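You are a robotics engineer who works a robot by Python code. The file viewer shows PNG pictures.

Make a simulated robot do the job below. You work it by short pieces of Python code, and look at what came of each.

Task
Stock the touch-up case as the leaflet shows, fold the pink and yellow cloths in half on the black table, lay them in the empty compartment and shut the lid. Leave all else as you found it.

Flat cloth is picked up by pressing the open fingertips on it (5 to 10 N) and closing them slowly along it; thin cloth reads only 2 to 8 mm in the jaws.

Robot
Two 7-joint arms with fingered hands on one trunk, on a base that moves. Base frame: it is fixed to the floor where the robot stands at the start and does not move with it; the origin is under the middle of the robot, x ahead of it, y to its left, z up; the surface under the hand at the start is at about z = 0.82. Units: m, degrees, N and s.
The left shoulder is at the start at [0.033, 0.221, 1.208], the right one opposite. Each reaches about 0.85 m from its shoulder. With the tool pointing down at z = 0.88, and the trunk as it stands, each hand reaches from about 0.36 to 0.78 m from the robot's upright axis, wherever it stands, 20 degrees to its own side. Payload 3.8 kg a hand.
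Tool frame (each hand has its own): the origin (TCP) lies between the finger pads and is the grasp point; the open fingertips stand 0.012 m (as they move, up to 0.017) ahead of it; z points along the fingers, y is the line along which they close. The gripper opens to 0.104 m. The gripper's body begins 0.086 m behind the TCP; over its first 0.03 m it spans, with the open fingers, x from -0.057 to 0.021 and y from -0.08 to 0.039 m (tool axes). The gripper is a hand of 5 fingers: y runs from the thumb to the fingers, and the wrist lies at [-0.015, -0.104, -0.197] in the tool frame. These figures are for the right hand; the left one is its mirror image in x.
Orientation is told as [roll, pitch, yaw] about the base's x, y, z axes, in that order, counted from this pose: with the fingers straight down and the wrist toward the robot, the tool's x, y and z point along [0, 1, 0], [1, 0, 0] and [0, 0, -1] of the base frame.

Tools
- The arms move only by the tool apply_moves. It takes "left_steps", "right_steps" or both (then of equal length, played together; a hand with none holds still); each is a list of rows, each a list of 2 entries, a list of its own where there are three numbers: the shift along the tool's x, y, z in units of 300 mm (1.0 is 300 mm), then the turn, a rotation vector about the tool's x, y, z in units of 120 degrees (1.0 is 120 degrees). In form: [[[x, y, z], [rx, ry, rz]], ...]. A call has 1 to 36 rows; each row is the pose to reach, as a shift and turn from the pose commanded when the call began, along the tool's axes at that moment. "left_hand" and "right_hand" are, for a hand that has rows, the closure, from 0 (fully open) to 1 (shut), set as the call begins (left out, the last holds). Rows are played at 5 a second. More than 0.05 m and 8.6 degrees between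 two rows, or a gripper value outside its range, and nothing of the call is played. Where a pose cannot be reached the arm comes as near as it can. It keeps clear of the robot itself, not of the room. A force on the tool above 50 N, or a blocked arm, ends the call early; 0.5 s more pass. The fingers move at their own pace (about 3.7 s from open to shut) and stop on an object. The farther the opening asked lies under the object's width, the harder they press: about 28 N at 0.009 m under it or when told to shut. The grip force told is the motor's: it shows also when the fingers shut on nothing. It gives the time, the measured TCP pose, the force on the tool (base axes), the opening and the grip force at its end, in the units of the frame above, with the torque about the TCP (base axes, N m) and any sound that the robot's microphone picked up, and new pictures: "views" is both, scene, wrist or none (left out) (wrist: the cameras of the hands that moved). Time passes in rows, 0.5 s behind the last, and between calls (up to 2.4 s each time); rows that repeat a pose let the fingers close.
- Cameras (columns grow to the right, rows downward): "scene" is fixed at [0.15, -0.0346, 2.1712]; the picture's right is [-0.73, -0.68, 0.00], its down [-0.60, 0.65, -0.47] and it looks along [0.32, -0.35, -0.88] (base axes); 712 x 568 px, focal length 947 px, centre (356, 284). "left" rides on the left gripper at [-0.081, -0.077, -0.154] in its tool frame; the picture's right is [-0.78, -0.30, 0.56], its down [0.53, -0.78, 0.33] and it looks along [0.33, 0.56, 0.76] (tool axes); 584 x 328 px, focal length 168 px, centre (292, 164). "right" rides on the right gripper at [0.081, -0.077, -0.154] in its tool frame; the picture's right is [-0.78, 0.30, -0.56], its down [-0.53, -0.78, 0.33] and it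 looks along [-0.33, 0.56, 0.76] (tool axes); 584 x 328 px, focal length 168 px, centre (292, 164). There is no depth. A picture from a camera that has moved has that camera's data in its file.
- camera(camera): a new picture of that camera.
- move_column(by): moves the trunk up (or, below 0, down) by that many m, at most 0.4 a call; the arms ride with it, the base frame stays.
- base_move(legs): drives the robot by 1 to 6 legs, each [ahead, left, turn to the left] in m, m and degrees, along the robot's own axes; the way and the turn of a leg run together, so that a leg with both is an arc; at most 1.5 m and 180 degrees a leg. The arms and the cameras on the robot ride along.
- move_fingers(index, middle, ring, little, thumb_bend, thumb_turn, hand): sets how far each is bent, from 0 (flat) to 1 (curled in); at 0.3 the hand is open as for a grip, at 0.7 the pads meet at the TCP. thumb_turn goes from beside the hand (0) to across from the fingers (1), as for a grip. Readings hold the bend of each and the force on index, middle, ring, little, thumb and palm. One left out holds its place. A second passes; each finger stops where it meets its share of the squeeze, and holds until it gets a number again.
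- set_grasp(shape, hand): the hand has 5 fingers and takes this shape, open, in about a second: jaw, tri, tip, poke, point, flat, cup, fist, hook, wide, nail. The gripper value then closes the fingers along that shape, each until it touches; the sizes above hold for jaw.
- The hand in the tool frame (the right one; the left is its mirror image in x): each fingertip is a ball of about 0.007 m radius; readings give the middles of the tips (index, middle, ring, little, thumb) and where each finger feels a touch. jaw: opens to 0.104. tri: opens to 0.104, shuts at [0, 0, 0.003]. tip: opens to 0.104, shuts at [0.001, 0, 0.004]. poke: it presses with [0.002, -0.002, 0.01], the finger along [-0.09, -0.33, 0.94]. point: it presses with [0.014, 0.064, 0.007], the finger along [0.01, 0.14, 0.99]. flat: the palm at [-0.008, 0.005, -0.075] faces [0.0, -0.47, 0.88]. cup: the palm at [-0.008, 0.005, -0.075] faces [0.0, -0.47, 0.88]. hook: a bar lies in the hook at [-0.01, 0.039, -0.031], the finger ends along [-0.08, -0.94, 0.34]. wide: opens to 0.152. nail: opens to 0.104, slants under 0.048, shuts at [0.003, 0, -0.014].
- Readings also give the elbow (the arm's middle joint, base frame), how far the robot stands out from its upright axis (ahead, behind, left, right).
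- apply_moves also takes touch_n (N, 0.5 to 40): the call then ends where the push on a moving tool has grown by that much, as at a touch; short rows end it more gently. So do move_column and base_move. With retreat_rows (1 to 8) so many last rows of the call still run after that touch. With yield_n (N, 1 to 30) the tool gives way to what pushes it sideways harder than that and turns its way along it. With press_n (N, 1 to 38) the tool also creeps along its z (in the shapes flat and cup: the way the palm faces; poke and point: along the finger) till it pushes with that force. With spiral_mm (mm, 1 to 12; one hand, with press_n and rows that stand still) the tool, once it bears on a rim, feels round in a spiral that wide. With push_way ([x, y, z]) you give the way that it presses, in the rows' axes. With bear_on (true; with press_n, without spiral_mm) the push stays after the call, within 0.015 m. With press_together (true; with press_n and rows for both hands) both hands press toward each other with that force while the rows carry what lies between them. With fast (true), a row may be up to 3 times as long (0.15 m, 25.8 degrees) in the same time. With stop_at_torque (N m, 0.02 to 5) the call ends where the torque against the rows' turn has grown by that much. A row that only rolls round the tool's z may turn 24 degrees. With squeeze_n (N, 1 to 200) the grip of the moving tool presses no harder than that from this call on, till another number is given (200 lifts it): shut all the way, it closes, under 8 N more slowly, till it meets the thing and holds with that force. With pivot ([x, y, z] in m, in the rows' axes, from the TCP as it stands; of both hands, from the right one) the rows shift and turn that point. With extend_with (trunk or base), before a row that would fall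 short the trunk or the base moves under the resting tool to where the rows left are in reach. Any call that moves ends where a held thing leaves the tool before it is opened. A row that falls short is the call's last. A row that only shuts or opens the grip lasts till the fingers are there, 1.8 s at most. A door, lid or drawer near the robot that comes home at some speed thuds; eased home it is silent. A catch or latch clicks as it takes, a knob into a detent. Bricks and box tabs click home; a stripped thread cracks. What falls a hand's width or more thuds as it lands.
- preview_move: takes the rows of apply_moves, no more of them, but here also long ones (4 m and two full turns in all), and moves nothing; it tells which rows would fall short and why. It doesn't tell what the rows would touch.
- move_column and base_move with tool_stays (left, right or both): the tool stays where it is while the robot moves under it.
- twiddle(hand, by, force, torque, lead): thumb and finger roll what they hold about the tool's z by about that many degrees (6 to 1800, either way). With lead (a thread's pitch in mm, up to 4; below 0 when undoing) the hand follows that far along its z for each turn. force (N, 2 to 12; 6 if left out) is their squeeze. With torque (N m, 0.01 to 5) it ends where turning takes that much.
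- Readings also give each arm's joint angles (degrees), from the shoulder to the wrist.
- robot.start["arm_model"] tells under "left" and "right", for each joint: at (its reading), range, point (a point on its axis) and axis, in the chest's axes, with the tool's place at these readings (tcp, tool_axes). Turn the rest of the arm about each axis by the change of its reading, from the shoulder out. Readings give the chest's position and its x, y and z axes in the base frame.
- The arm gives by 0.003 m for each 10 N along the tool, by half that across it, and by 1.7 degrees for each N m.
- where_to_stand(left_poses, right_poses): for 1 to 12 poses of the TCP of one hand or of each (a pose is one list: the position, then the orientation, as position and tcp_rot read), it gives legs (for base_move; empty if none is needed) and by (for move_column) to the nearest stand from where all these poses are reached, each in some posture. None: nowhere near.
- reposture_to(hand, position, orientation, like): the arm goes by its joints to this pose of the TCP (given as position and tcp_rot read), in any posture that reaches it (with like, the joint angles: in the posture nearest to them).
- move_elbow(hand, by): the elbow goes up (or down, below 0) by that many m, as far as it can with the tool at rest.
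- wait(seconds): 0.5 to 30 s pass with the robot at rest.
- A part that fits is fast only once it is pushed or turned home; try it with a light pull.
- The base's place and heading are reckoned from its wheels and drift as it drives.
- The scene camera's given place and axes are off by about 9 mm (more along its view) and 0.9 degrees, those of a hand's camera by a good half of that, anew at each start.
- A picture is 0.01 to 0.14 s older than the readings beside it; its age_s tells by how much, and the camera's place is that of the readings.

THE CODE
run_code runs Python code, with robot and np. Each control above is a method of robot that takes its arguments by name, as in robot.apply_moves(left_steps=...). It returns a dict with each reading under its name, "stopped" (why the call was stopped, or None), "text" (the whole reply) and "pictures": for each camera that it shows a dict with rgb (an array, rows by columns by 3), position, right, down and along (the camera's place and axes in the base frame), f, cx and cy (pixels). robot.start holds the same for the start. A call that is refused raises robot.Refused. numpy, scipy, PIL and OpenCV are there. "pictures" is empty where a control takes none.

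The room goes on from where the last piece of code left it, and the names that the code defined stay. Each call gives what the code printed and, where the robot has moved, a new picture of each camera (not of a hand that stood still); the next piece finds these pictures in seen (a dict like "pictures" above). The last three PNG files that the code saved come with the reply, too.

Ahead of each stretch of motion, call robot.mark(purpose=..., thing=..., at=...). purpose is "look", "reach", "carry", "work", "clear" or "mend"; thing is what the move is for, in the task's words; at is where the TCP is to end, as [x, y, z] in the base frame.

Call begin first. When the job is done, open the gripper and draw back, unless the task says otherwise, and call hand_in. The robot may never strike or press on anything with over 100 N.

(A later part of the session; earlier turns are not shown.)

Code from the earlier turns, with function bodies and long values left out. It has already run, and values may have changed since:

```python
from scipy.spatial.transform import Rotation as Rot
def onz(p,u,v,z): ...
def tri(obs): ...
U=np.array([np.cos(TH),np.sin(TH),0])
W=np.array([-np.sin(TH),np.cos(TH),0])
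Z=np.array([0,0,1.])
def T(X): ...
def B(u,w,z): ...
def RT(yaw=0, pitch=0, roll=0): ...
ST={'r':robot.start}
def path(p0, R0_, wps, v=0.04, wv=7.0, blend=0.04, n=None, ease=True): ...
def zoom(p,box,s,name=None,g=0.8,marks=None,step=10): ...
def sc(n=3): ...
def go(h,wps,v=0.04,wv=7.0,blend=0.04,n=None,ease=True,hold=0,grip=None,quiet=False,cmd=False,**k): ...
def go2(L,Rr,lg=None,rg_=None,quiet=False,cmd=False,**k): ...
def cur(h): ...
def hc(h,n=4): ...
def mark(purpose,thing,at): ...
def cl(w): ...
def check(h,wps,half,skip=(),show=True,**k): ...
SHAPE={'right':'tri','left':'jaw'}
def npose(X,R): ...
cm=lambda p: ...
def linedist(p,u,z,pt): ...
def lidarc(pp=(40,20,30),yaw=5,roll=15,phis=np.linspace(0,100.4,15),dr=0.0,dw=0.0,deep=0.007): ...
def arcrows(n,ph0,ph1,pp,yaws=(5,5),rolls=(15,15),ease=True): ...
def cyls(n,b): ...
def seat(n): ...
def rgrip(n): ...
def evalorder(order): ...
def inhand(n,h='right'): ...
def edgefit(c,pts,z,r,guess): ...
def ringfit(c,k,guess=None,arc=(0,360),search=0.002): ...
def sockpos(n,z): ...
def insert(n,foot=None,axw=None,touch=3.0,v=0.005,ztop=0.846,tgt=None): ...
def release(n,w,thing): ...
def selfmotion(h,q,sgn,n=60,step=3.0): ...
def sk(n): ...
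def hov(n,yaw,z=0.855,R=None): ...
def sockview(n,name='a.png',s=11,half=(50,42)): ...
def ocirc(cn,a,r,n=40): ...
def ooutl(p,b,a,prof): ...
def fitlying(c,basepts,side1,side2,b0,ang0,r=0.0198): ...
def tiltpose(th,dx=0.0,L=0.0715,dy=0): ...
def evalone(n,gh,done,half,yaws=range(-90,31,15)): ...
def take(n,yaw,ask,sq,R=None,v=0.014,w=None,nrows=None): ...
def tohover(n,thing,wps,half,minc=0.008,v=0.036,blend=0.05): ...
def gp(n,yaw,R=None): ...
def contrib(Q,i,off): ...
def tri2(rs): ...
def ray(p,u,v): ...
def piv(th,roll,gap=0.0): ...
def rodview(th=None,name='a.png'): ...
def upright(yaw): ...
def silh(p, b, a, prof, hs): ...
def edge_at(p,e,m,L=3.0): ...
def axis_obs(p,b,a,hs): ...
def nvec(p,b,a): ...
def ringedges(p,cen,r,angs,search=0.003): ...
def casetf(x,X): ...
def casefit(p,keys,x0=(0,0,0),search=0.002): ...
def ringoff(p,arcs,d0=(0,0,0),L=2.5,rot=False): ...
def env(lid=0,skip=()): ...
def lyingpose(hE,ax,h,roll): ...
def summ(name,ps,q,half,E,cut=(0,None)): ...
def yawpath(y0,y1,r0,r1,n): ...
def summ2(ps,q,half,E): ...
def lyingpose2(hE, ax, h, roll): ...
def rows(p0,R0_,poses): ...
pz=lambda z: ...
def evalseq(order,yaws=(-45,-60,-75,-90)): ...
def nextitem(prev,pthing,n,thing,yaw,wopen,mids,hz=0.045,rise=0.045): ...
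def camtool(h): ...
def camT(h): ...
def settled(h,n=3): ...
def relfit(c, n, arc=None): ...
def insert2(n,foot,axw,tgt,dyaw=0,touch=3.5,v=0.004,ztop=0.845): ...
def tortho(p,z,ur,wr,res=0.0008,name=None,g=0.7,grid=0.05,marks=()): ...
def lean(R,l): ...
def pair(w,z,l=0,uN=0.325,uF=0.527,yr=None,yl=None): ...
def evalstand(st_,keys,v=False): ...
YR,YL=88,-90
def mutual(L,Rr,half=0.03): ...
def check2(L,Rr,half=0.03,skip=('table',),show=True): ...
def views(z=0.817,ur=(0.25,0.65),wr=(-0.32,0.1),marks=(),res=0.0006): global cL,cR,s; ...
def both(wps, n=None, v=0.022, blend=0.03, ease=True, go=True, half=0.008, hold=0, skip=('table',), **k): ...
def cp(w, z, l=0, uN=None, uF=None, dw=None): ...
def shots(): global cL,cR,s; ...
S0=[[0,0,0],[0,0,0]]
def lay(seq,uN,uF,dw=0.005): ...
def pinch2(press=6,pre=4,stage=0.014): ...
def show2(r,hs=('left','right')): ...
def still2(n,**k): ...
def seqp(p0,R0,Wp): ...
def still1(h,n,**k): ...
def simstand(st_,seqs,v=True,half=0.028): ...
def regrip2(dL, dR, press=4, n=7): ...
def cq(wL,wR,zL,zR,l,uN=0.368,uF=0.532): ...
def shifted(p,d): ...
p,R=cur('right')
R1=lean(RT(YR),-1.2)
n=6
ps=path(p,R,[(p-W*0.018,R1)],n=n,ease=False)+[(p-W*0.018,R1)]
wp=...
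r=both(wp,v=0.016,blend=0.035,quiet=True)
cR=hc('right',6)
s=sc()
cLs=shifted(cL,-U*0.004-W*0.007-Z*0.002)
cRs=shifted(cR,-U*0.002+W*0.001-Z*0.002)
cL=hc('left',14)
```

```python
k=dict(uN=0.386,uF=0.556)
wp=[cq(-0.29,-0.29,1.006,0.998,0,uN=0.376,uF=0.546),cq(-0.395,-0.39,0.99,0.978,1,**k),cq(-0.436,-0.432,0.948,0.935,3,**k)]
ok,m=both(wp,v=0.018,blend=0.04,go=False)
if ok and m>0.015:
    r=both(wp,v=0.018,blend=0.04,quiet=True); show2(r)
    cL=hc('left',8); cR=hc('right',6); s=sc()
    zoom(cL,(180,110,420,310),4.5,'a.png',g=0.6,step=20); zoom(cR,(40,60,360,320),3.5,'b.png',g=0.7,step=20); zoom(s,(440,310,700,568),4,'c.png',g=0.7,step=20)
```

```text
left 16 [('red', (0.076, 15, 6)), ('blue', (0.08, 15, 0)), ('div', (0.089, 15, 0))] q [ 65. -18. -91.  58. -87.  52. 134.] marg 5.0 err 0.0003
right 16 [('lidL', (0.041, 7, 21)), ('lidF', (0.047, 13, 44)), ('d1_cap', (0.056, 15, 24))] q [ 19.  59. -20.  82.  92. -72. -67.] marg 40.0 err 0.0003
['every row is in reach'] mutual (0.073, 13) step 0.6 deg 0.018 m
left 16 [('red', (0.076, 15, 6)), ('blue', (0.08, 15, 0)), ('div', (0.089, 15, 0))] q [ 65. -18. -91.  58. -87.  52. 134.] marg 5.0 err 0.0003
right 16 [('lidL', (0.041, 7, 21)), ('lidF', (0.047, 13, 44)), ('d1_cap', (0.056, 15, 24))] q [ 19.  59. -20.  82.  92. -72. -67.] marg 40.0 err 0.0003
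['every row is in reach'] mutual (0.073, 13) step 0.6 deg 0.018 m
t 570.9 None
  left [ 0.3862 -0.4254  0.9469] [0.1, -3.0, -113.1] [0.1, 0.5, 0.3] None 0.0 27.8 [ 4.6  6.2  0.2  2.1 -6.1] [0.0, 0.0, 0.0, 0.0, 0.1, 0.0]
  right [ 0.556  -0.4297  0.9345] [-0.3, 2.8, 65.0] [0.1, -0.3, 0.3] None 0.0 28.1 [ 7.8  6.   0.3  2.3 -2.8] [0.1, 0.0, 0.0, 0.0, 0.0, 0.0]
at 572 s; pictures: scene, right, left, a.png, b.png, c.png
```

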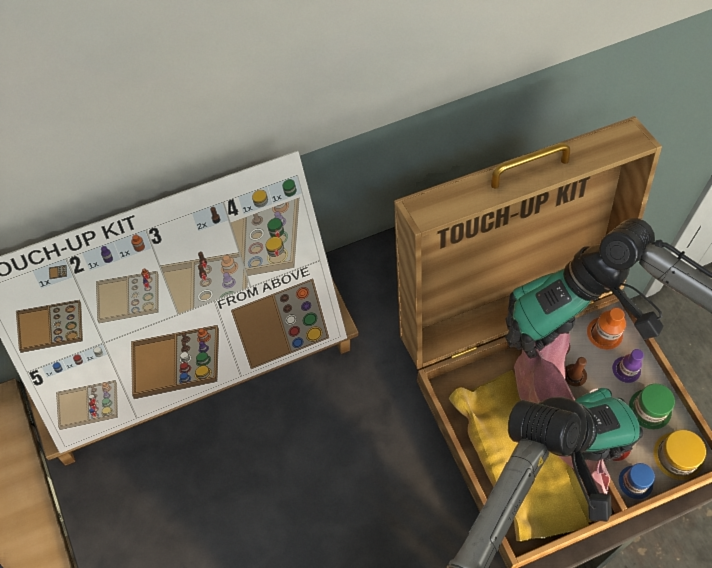

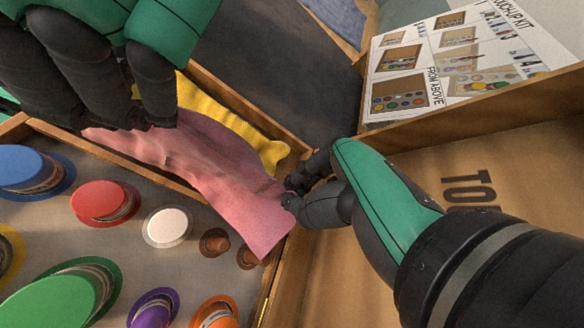

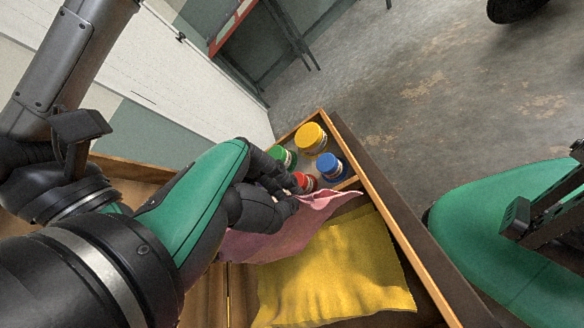

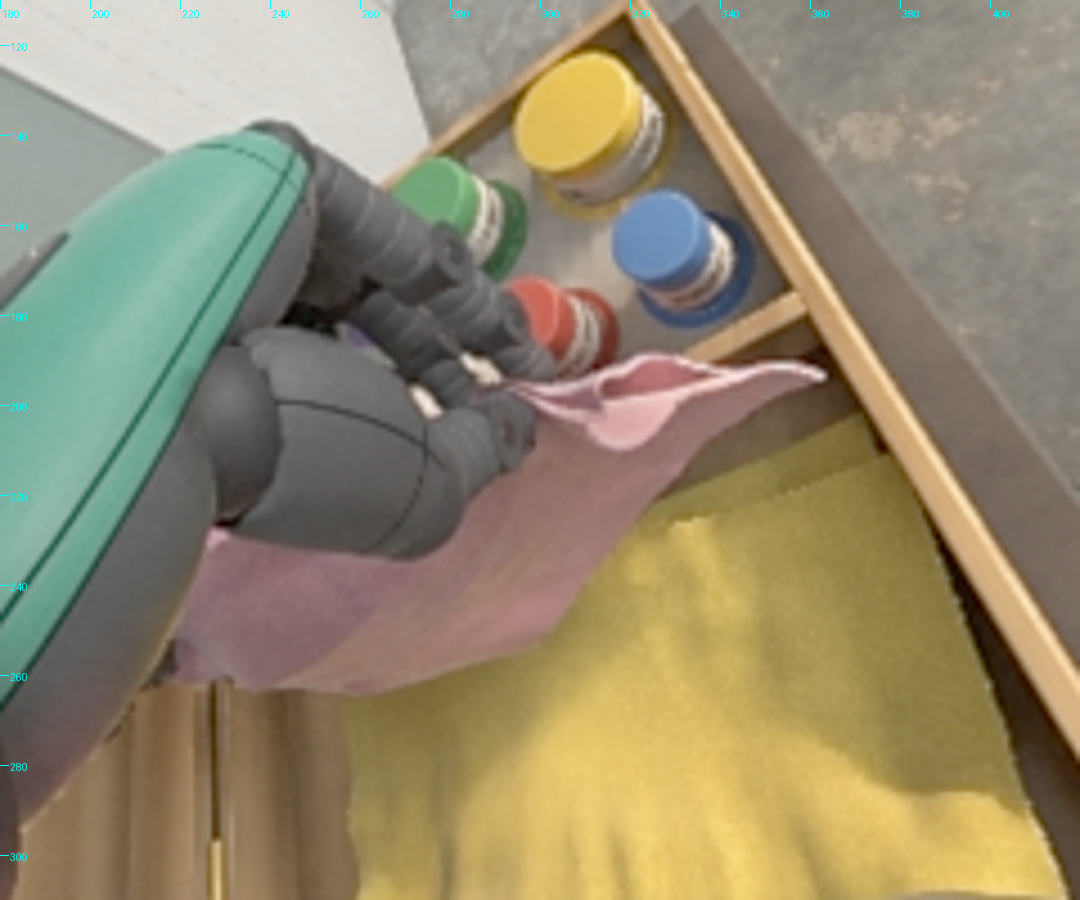

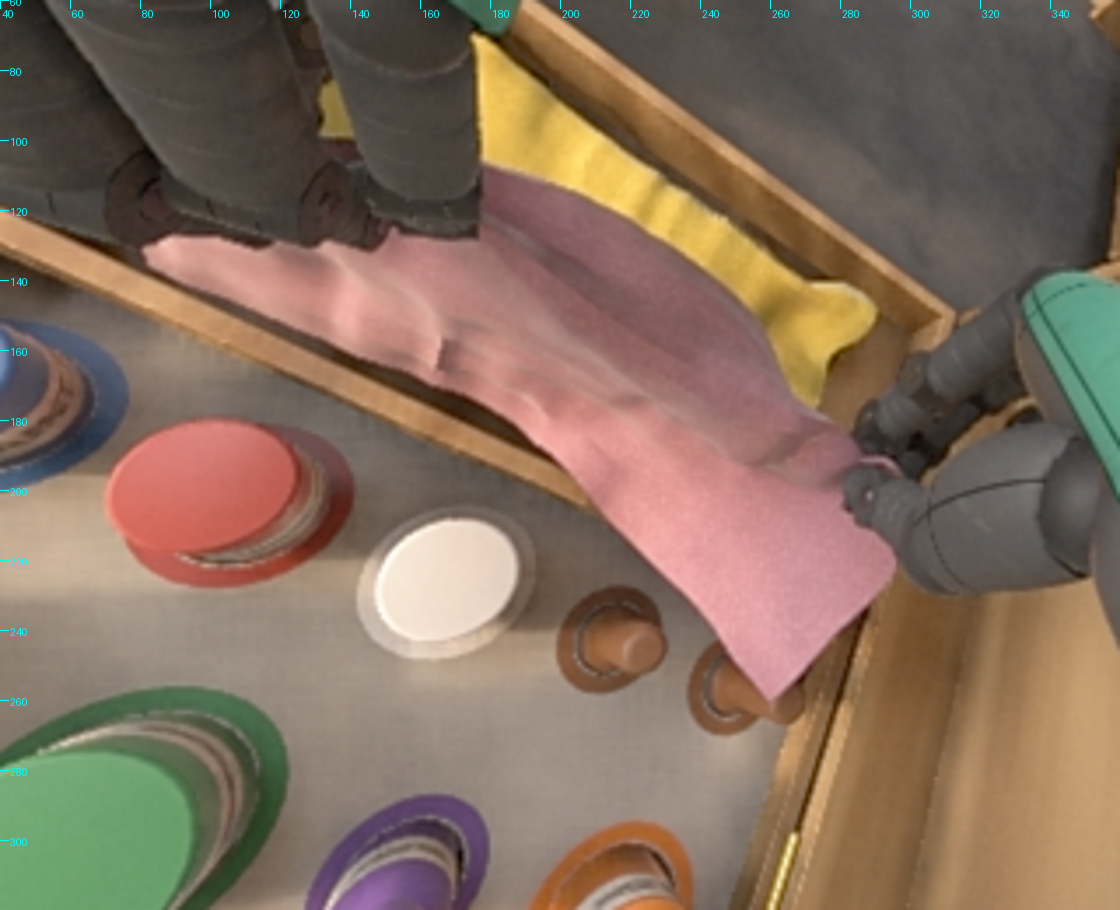

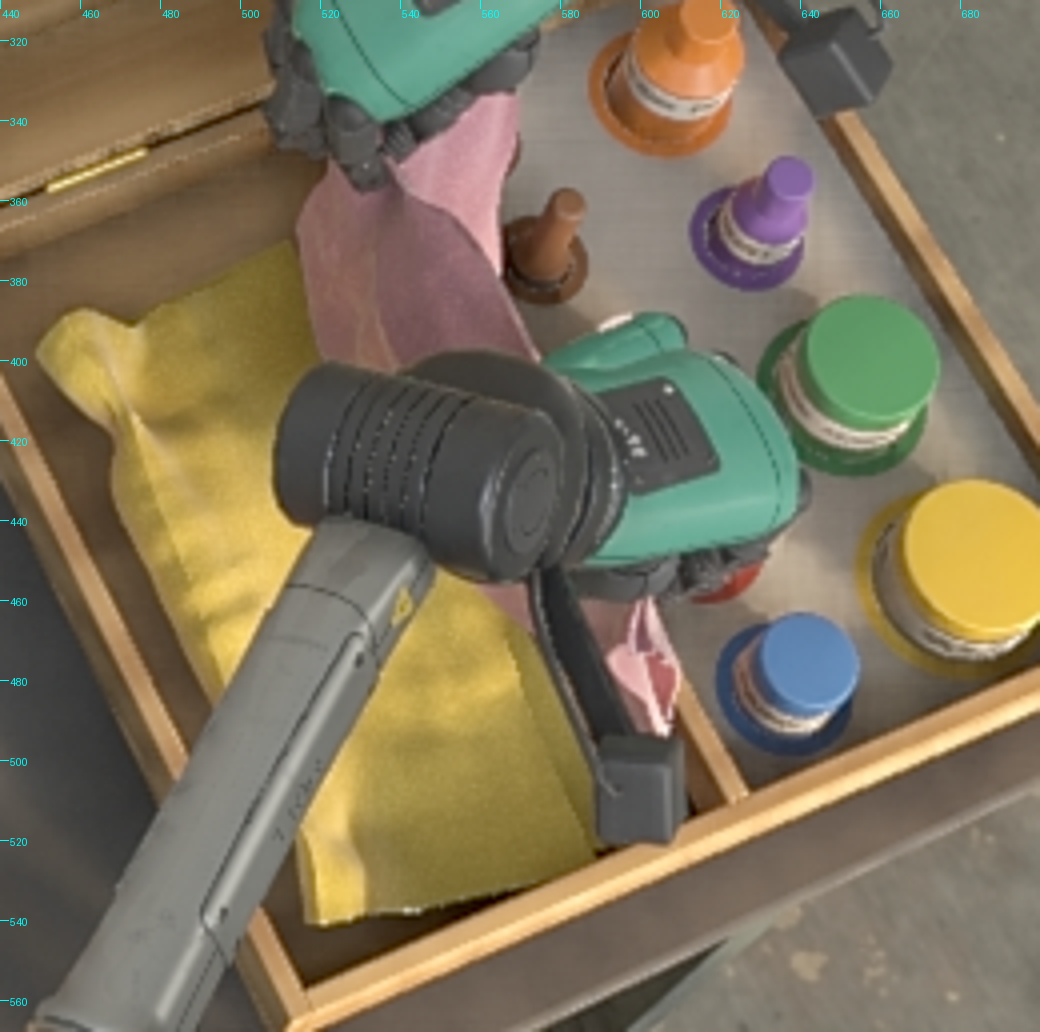

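```python
def kk(f): return dict(uN=0.386-0.007*f,uF=0.556-0.008*f)
wp=[cq(-0.417,-0.418,0.937,0.921,5,**kk(0)),cq(-0.389,-0.391,0.924,0.909,8,**kk(0.2)),cq(-0.361,-0.365,0.903,0.893,11,**kk(0.6)),cq(-0.343,-0.348,0.883,0.878,13,**kk(0.9)),cq(-0.335,-0.339,0.869,0.867,14,**kk(1))]
ok,m=both(wp,v=0.013,blend=0.02,go=False,half=0.012)
if ok and m>0.004:
    r=both(wp,v=0.013,blend=0.02,half=0.012,quiet=True); show2(r)
    cL=hc('left',8); cR=hc('right',8); s=sc()
    zoom(cL,(200,110,400,290),5,'a.png',g=0.55,step=20); tortho(cR,0.828,(0.28,0.64),(-0.52,-0.24),0.0004,'b.png');tortho(s,0.826,(0.28,0.64),(-0.52,-0.24),0.0004,'c.png');
```

```text
left 13 [('cL', (0.012, 12, 24)), ('floor', (0.03, 12, 24)), ('cF', (0.06, 12, 0))] q [ 54.   1. -89.  63. -74.  47. 108.] marg 6.0 err 0.0003
right 13 [('lidL', (0.019, 12, 21)), ('cL', (0.019, 12, 1)), ('lidB', (0.02, 12, 18))] q [ 30.  43. -34.  79.  68. -71. -54.] marg 43.0 err 0.0003
['every row is in reach'] mutual (0.074, 1) step 1.1 deg 0.013 m
left 13 [('cL', (0.012, 12, 24)), ('floor', (0.03, 12, 24)), ('cF', (0.06, 12, 0))] q [ 54.   1. -89.  63. -74.  47. 108.] marg 6.0 err 0.0003
right 13 [('lidL', (0.019, 12, 21)), ('cL', (0.019, 12, 1)), ('lidB', (0.02, 12, 18))] q [ 30.  43. -34.  79.  68. -71. -54.] marg 43.0 err 0.0003
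['every row is in reach'] mutual (0.074, 1) step 1.1 deg 0.013 m
t 574.6 None
  left [ 0.3777 -0.3243  0.8694] [-0.1, -13.7, -112.8] [-0.1, 0.2, 0.2] None 0.0 28.2 [ 4.6  6.2  0.2  2.1 -4.5] [0.0, 0.1, 0.0, 0.0, 0.0, 0.1]
  right [ 0.5478 -0.3357  0.8672] [-0.6, 13.8, 65.1] [0.0, -0.8, 0.0] None 0.0 28.2 [ 7.8  6.   0.3  2.3 -2.8] [0.1, 0.0, 0.0, 0.0, 0.0, 0.0]
at 575 s; pictures: scene, right, left, a.png, b.png, c.png
```

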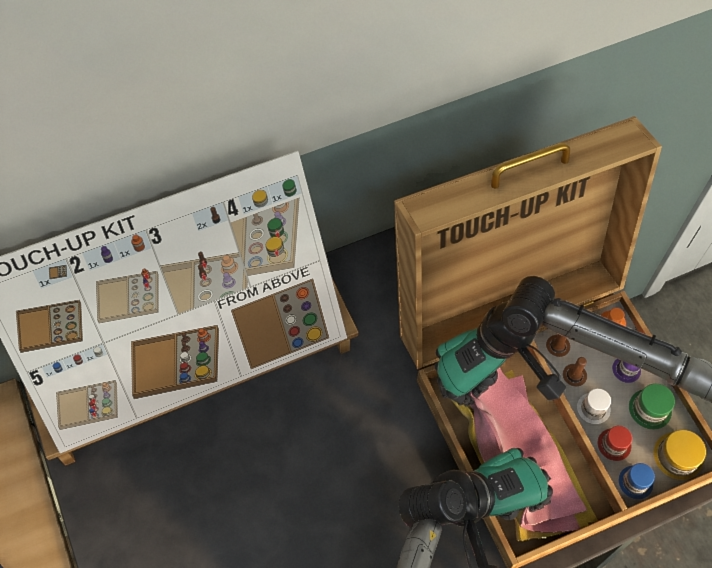

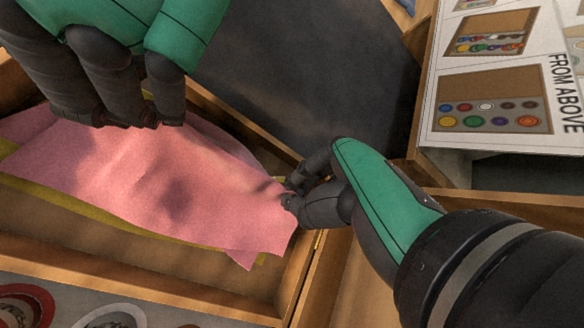

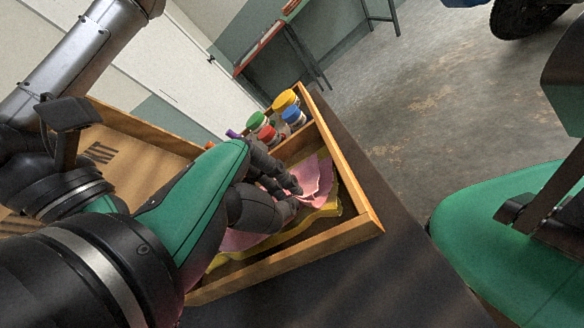

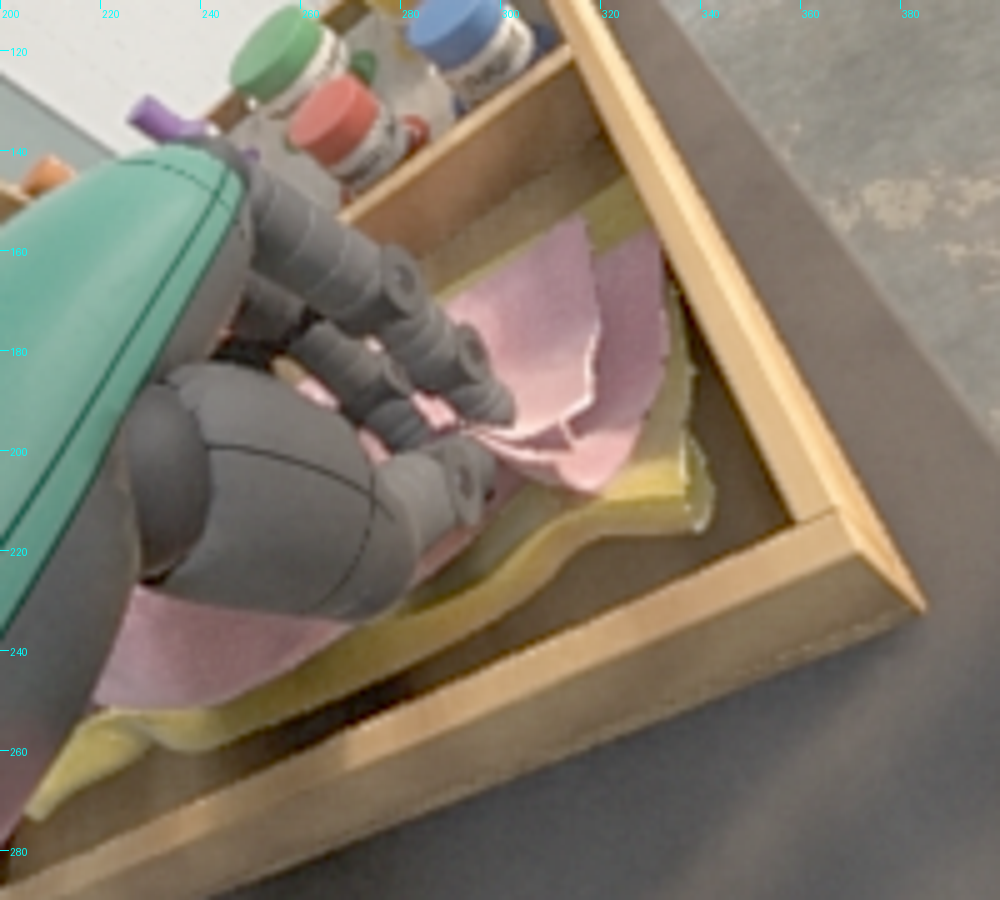

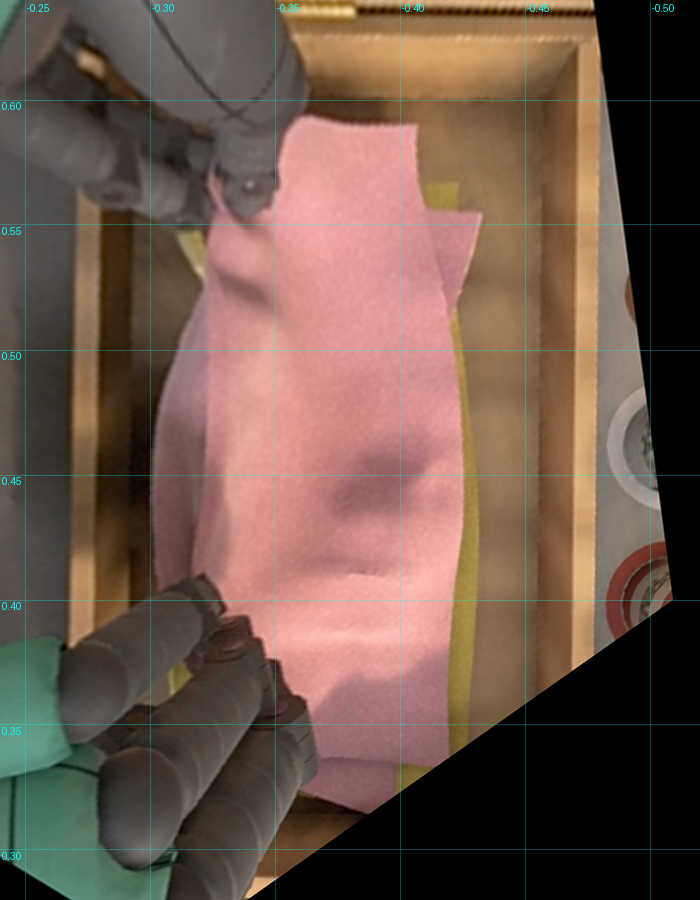

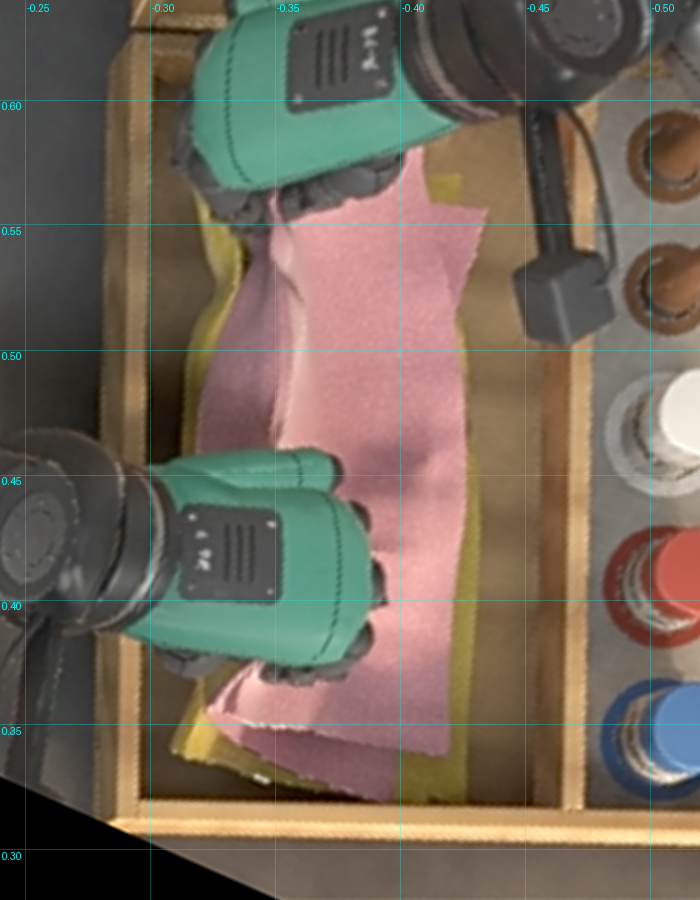

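```python
pL,RL=cur('left'); pR,RR=cur('right')
mark('clear','pink cloth',pR+Z*0.05)
Lw=[(pL+Z*0.04+W*0.002,lean(RT(YL),11)),(B(0.36,-0.30,0.945),lean(RT(YL),6))]
Rw=[(pR+Z*0.035-U*0.003,lean(RT(YR),11)),(B(0.538,-0.35,0.92),lean(RT(YR),0))]
Rr=path(pR,RR,Rw,v=0.018,blend=0.02); L=path(pL,RL,Lw,n=len(Rr),blend=0.02)
ok,m=check2(L,Rr,0.017,('table',))
r=robot.apply_moves(left_steps=[S0],right_steps=[S0],left_hand=cl(0.02),right_hand=cl(0.022)); ST['r']=r
r=go2(L,Rr,quiet=True); show2(r)
cL=hc('left',8); cR=hc('right',8); s=sc()
tortho(cL,0.828,(0.28,0.64),(-0.52,-0.24),0.0004,'a.png',g=0.55); tortho(cR,0.828,(0.28,0.64),(-0.52,-0.24),0.0004,'b.png');tortho(s,0.826,(0.28,0.64),(-0.52,-0.24),0.0004,'c.png');
```

```text
left 6 [('cL', (0.013, 0, 24)), ('floor', (0.037, 0, 24)), ('cF', (0.062, 0, 0))] q [ 57.   8. -82.  84. -92.  57. 131.] marg 24.0 err 0.0001
right 6 [('lidL', (0.02, 0, 21)), ('cL', (0.02, 0, 0)), ('lidB', (0.023, 0, 18))] q [ 22.  53. -26.  87.  87. -67. -59.] marg 43.0 err 0.0002
['every row is in reach'] mutual (0.078, 1) step 5.3 deg 0.020 m
t 577.4 None
  left [ 0.3593 -0.2965  0.9448] [0.2, -5.7, -113.1] [0.2, 0.2, -0.1] None 0.0211 0.1 [ 17.4  16.7  17.5  18.9 -18.1] [0.1, 0.0, 0.0, 0.1, 0.0, 0.0]
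  right [ 0.5381 -0.3466  0.9206] [-0.2, 0.0, 64.8] [0.3, -0.4, 0.5] None 0.0229 0.1 [ 18.1  17.9  17.5  19.9 -19.4] [0.0, 0.0, 0.1, 0.1, 0.0, 0.0]
at 577 s; pictures: scene, right, left, a.png, b.png, c.png
```

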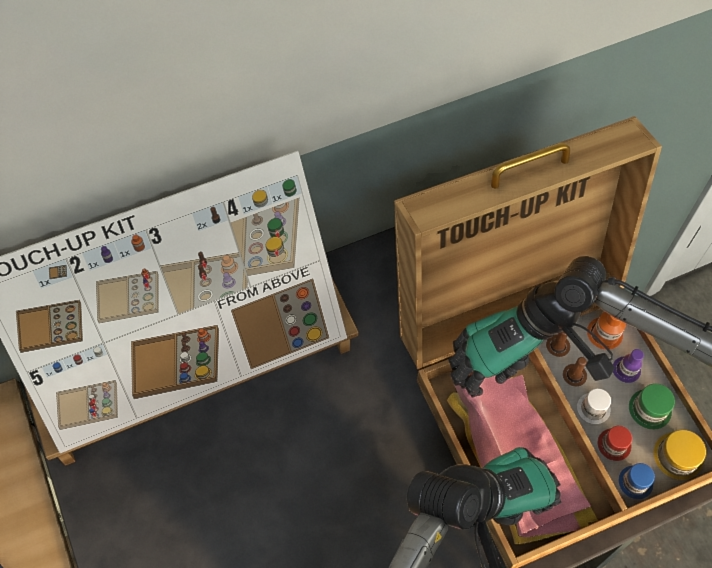

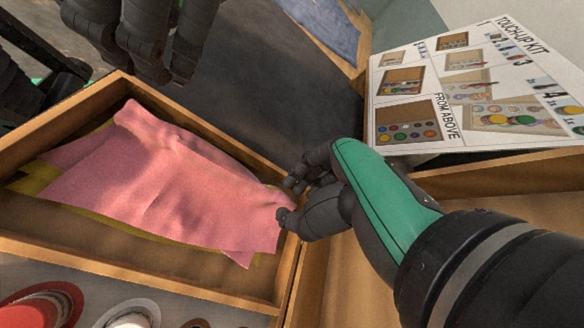

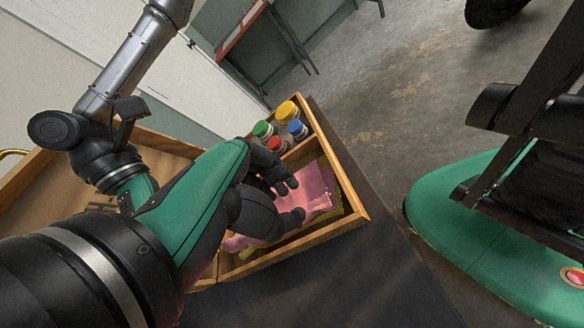

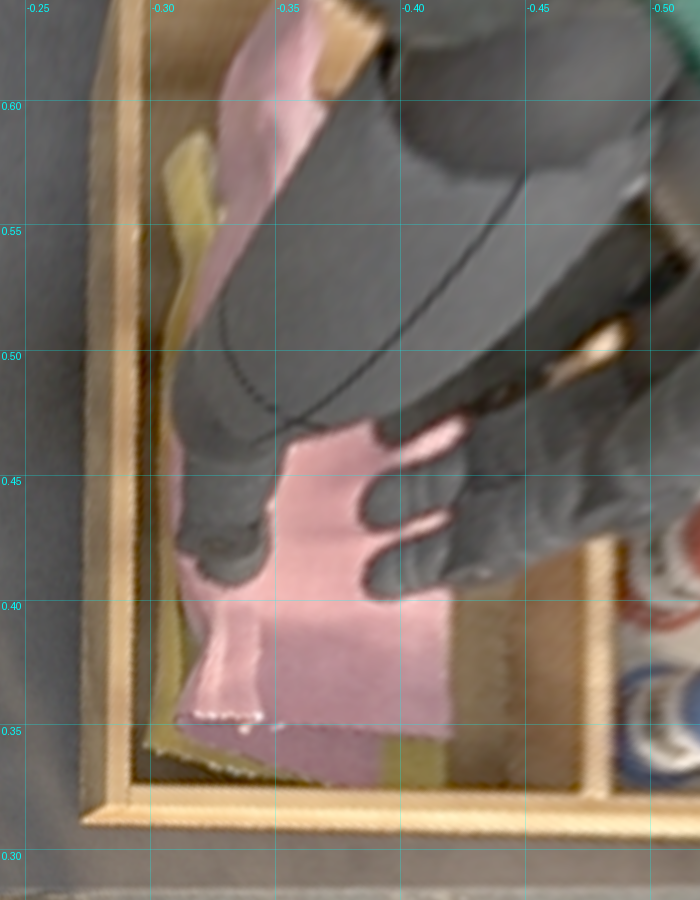

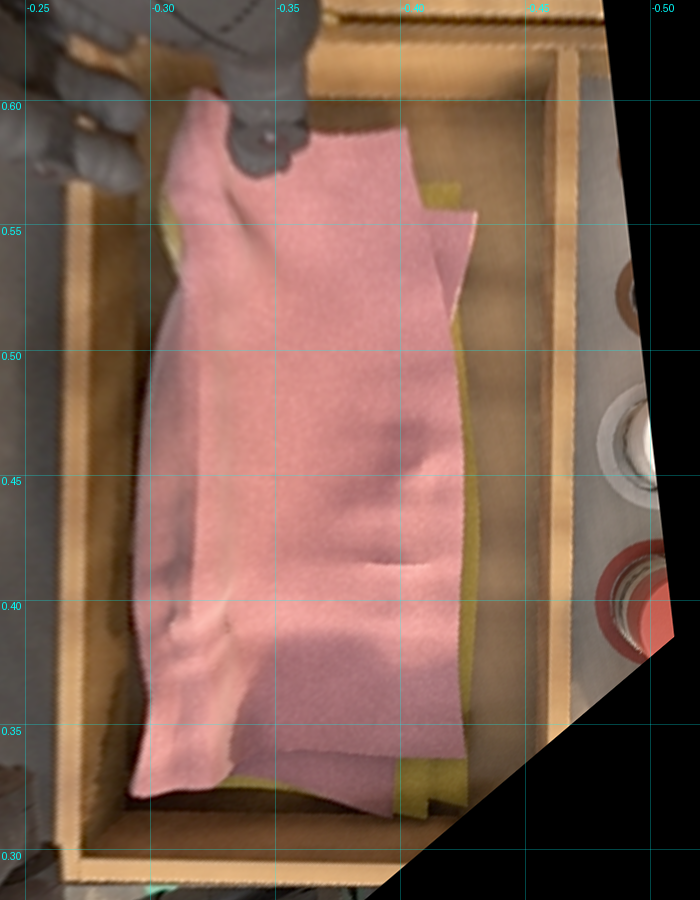

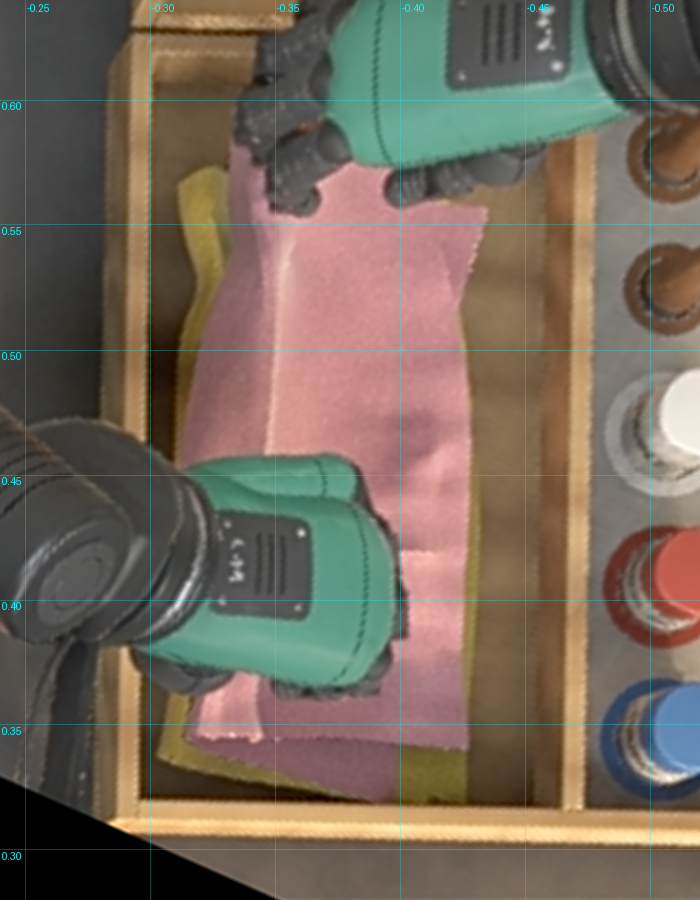

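```python
Rs=lean(RT(YR),-9)
tipt=np.array([0.0,-0.0194,0.003])
Pc=B(0.538,-0.391,0.8395)
P0=Pc-Rs@tipt; print(T(P0))
dS=-U*0.024-W*0.018
wps=[(P0+Z*0.03,lean(RT(YR),-7)),(P0,Rs)]
ok,c=check('right',wps+[(P0+dS-Z*0.004,Rs)],0.019,skip=('table','floor'),v=0.02,blend=0.005)
ps=path(*cur('right'),wps+[(P0+dS,Rs)],v=0.02,blend=0.02); mm=mutual([cur('left')]*len(ps),ps,0.02); print(mm)
if ok and mm[0]>0.015 and c[0][1][0]>0.004:
    mark('mend','pink cloth',P0+dS)
    r=go('right',wps,v=0.02,blend=0.02,quiet=True)
    r=still1('right',6,press_n=2.0)
    cR=hc('right',6); tortho(cR,0.828,(0.28,0.64),(-0.52,-0.24),0.0004,'a.png')
    p,R=cur('right')
    r=robot.apply_moves(right_steps=rows(p,R,[(p+dS*k,R) for k in (0.15,0.3,0.42)])); ST['r']=r; show2(r,('right',))
    cR=hc('right',8); s=sc()
    tortho(cR,0.828,(0.28,0.64),(-0.52,-0.24),0.0004,'b.png');tortho(s,0.826,(0.28,0.64),(-0.52,-0.24),0.0004,'c.png');
```

```text
[ 0.5387 -0.3723  0.8455]
8 rows ['every row is in reach'] [('cB', (0.019, 4, 18)), ('lidB', (0.024, 4, 18)), ('div', (0.028, 7, 26)), ('foam', (0.039, 7, 26))] q [ 10.  52. -22.  77. 102. -59. -82.] minmarg 48.0 q6 67.0
(0.101, 7)
t 580.6 None
  right [ 0.5381 -0.368   0.8428] [0.2, -8.9, 65.1] [0.2, -0.3, 1.4] [0.44, -0.17, 0.75] 0.0229 0.1 [ 18.1  17.9  17.5  19.9 -19.4] [0.1, 0.1, 0.0, 0.0, 0.0, 0.1]
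t 581.7 None
  right [ 0.5279 -0.3755  0.8425] [0.1, -8.9, 65.1] [1.1, -0.3, 2.4] None 0.0208 0.1 [ 18.1  17.9  17.5  19.9 -18.1] [0.0, 0.0, 0.0, 0.0, 0.0, 0.1]
at 582 s; pictures: scene, right, a.png, b.png, c.png
```

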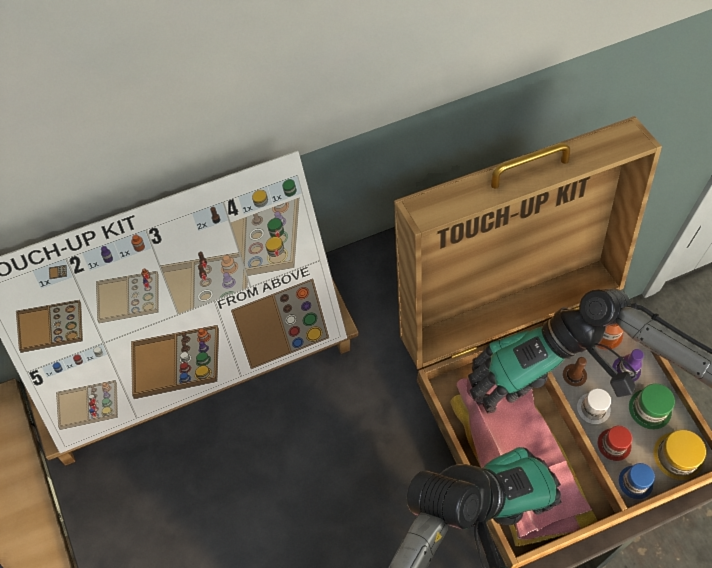

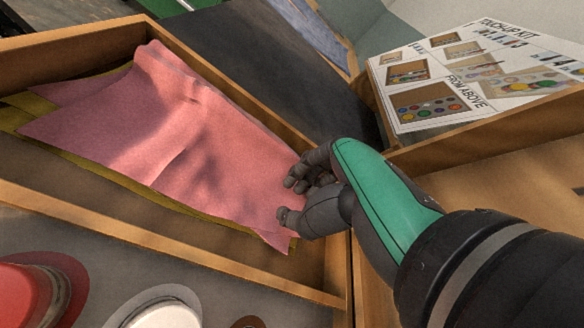

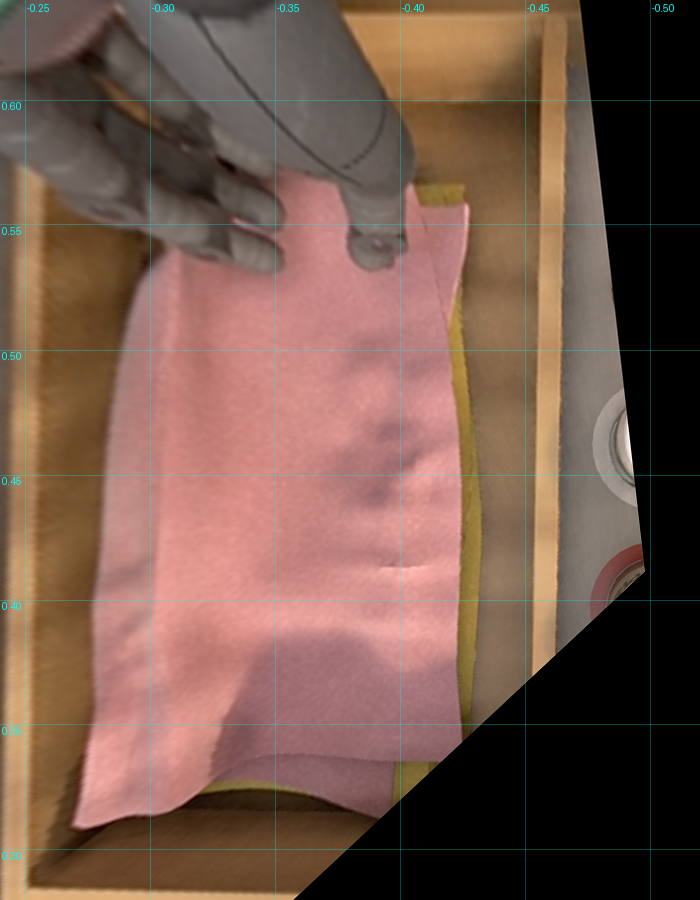

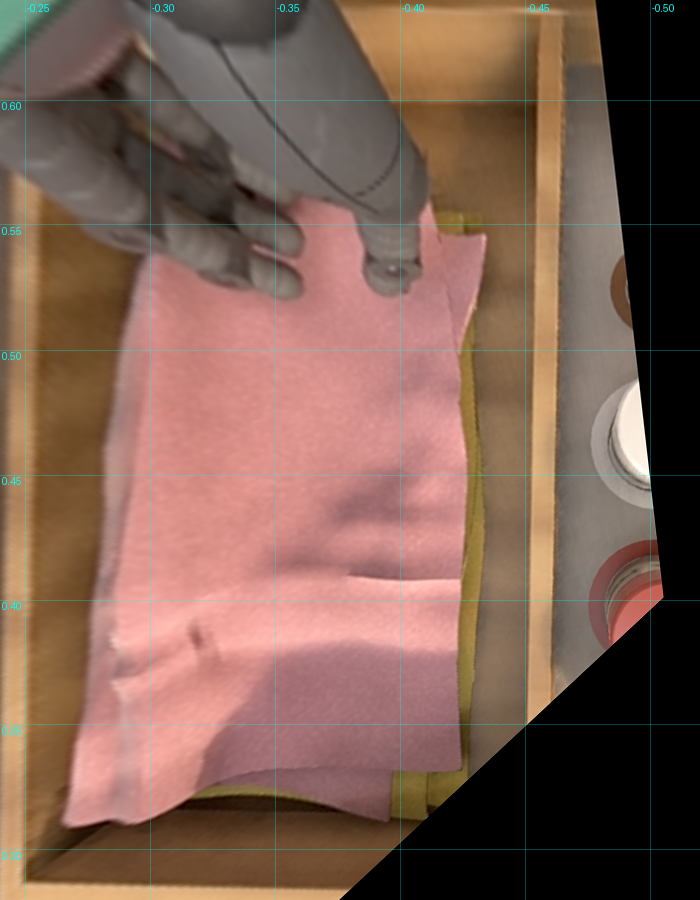

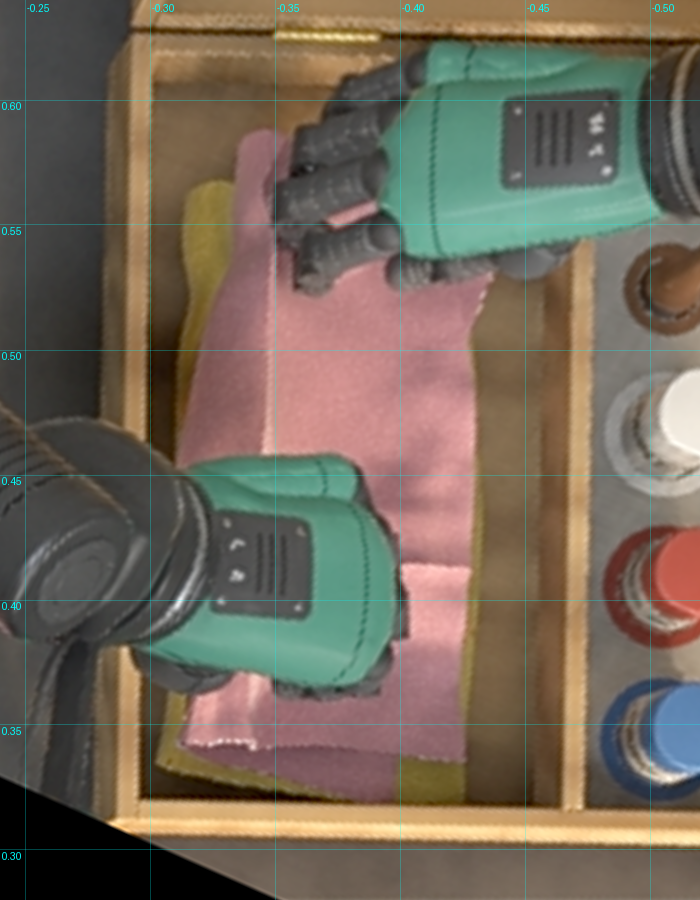

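```python
def tilt(R,a): return Rot.from_rotvec(-W*np.radians(a)).as_matrix()@R    # + = hand leans toward the robot
Rk=tilt(lean(RT(YR),-3),18); print('tool z in table frame',T(Rk[:,2]),'x',T(Rk[:,0]))
ball=np.array([0.0026,0.0003,0.0034])
Pc=B(0.569,-0.372,0.8325); P0=Pc-Rk@ball
print(SHAPE)
p,R=cur('right')
wps=[(p+Z*0.03,R),(P0+Z*0.06-U*0.02,Rk)]
ok,c=check('right',wps,0.019,skip=('table','floor'),v=0.02,blend=0.02)
ps=path(*cur('right'),wps+[(P0,Rk),(P0-U*0.008-W*0.03,Rk)],v=0.02,blend=0.02); print(mutual([cur('left')]*len(ps),ps,0.02))
ok,c=check('right',wps+[(P0,Rk),(P0-U*0.008-W*0.03,Rk)],0.008,skip=('table','floor'),v=0.02,blend=0.005)
```

```text
tool z in table frame [ 0.3086  0.0523 -0.9498] x [-0.951   0.0349 -0.3071]
{'right': 'jaw', 'left': 'jaw'}
7 rows ['every row is in reach'] [('cB', (0.026, 0, 18)), ('lidB', (0.034, 0, 18)), ('div', (0.042, 0, 26)), ('cL', (0.049, 0, 3))] q [  4.  53. -13.  94.  83. -50. -73.] minmarg 50.0 q6 64.0
(0.098, 4)
11 rows ['every row is in reach'] [('cB', (0.001, 8, 12)), ('lidB', (0.002, 8, 18)), ('div', (0.026, 10, 26)), ('foam', (0.036, 10, 26))] q [  6.  49. -16.  81.  89. -48. -87.] minmarg 50.0 q6 65.0
at 582 s; pictures: scene
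```

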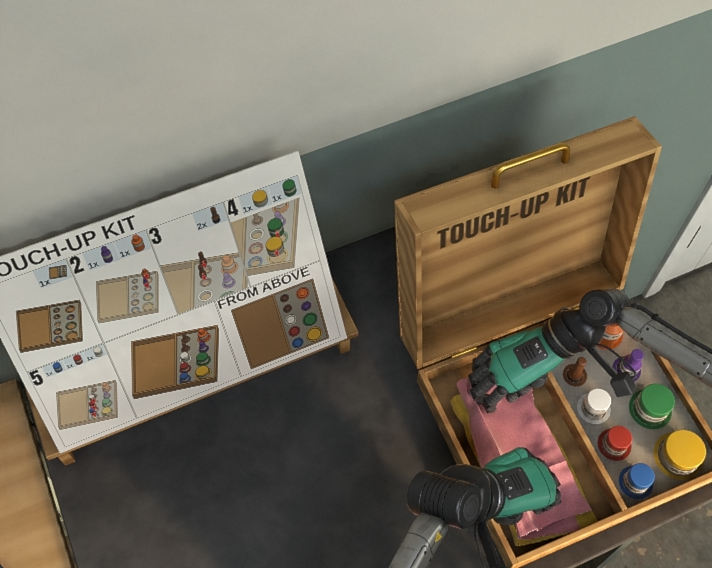

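```python
Rk=tilt(lean(RT(YR),-3),25); P0=Pc-Rk@ball
wps=[(p+Z*0.03,R),(P0+Z*0.062-U*0.028,Rk)]
ok,c=check('right',wps,0.019,skip=('table','floor'),v=0.02,blend=0.02)
mark('mend','pink cloth',P0)
r=go('right',wps,v=0.02,blend=0.02,quiet=True)
r=robot.set_grasp(shape='poke',hand='right'); ST['r']=r; show2(r,('right',)); print(r['right_fingertips'])
cR=hc('right',10); s=sc(5)
tortho(cR,0.826,(0.28,0.64),(-0.52,-0.24),0.0004,'a.png');tortho(s,0.826,(0.28,0.64),(-0.52,-0.24),0.0004,'b.png');
tortho(cR,0.826,(0.50,0.62),(-0.47,-0.30),0.0002,'c.png',grid=0.01);
```

```text
8 rows ['every row is in reach'] [('cB', (0.027, 0, 18)), ('lidB', (0.034, 0, 18)), ('div', (0.042, 0, 26)), ('cL', (0.049, 0, 3))] q [ -4.  56. -11. 101.  79. -41. -73.] minmarg 43.0 q6 64.0
t 585.3 None
  right [ 0.5417 -0.3686  0.8977] [-24.9, -3.7, 66.4] [-0.3, 0.1, 0.4] None 0.0 0.1 [ 6.6 -2.6 -7.1 -9.5 -0.4] [0.0, 0.1, 0.1, 0.0, 0.0, 0.0]
[[0.0027, 0.0066, 0.0046], [-0.008, -0.0026, -0.0451], [-0.0258, -0.0071, -0.0515], [-0.0392, -0.0095, -0.055], [0.0102, -0.0004, -0.0368]]
at 585 s; pictures: scene, right, a.png, b.png, c.png
```

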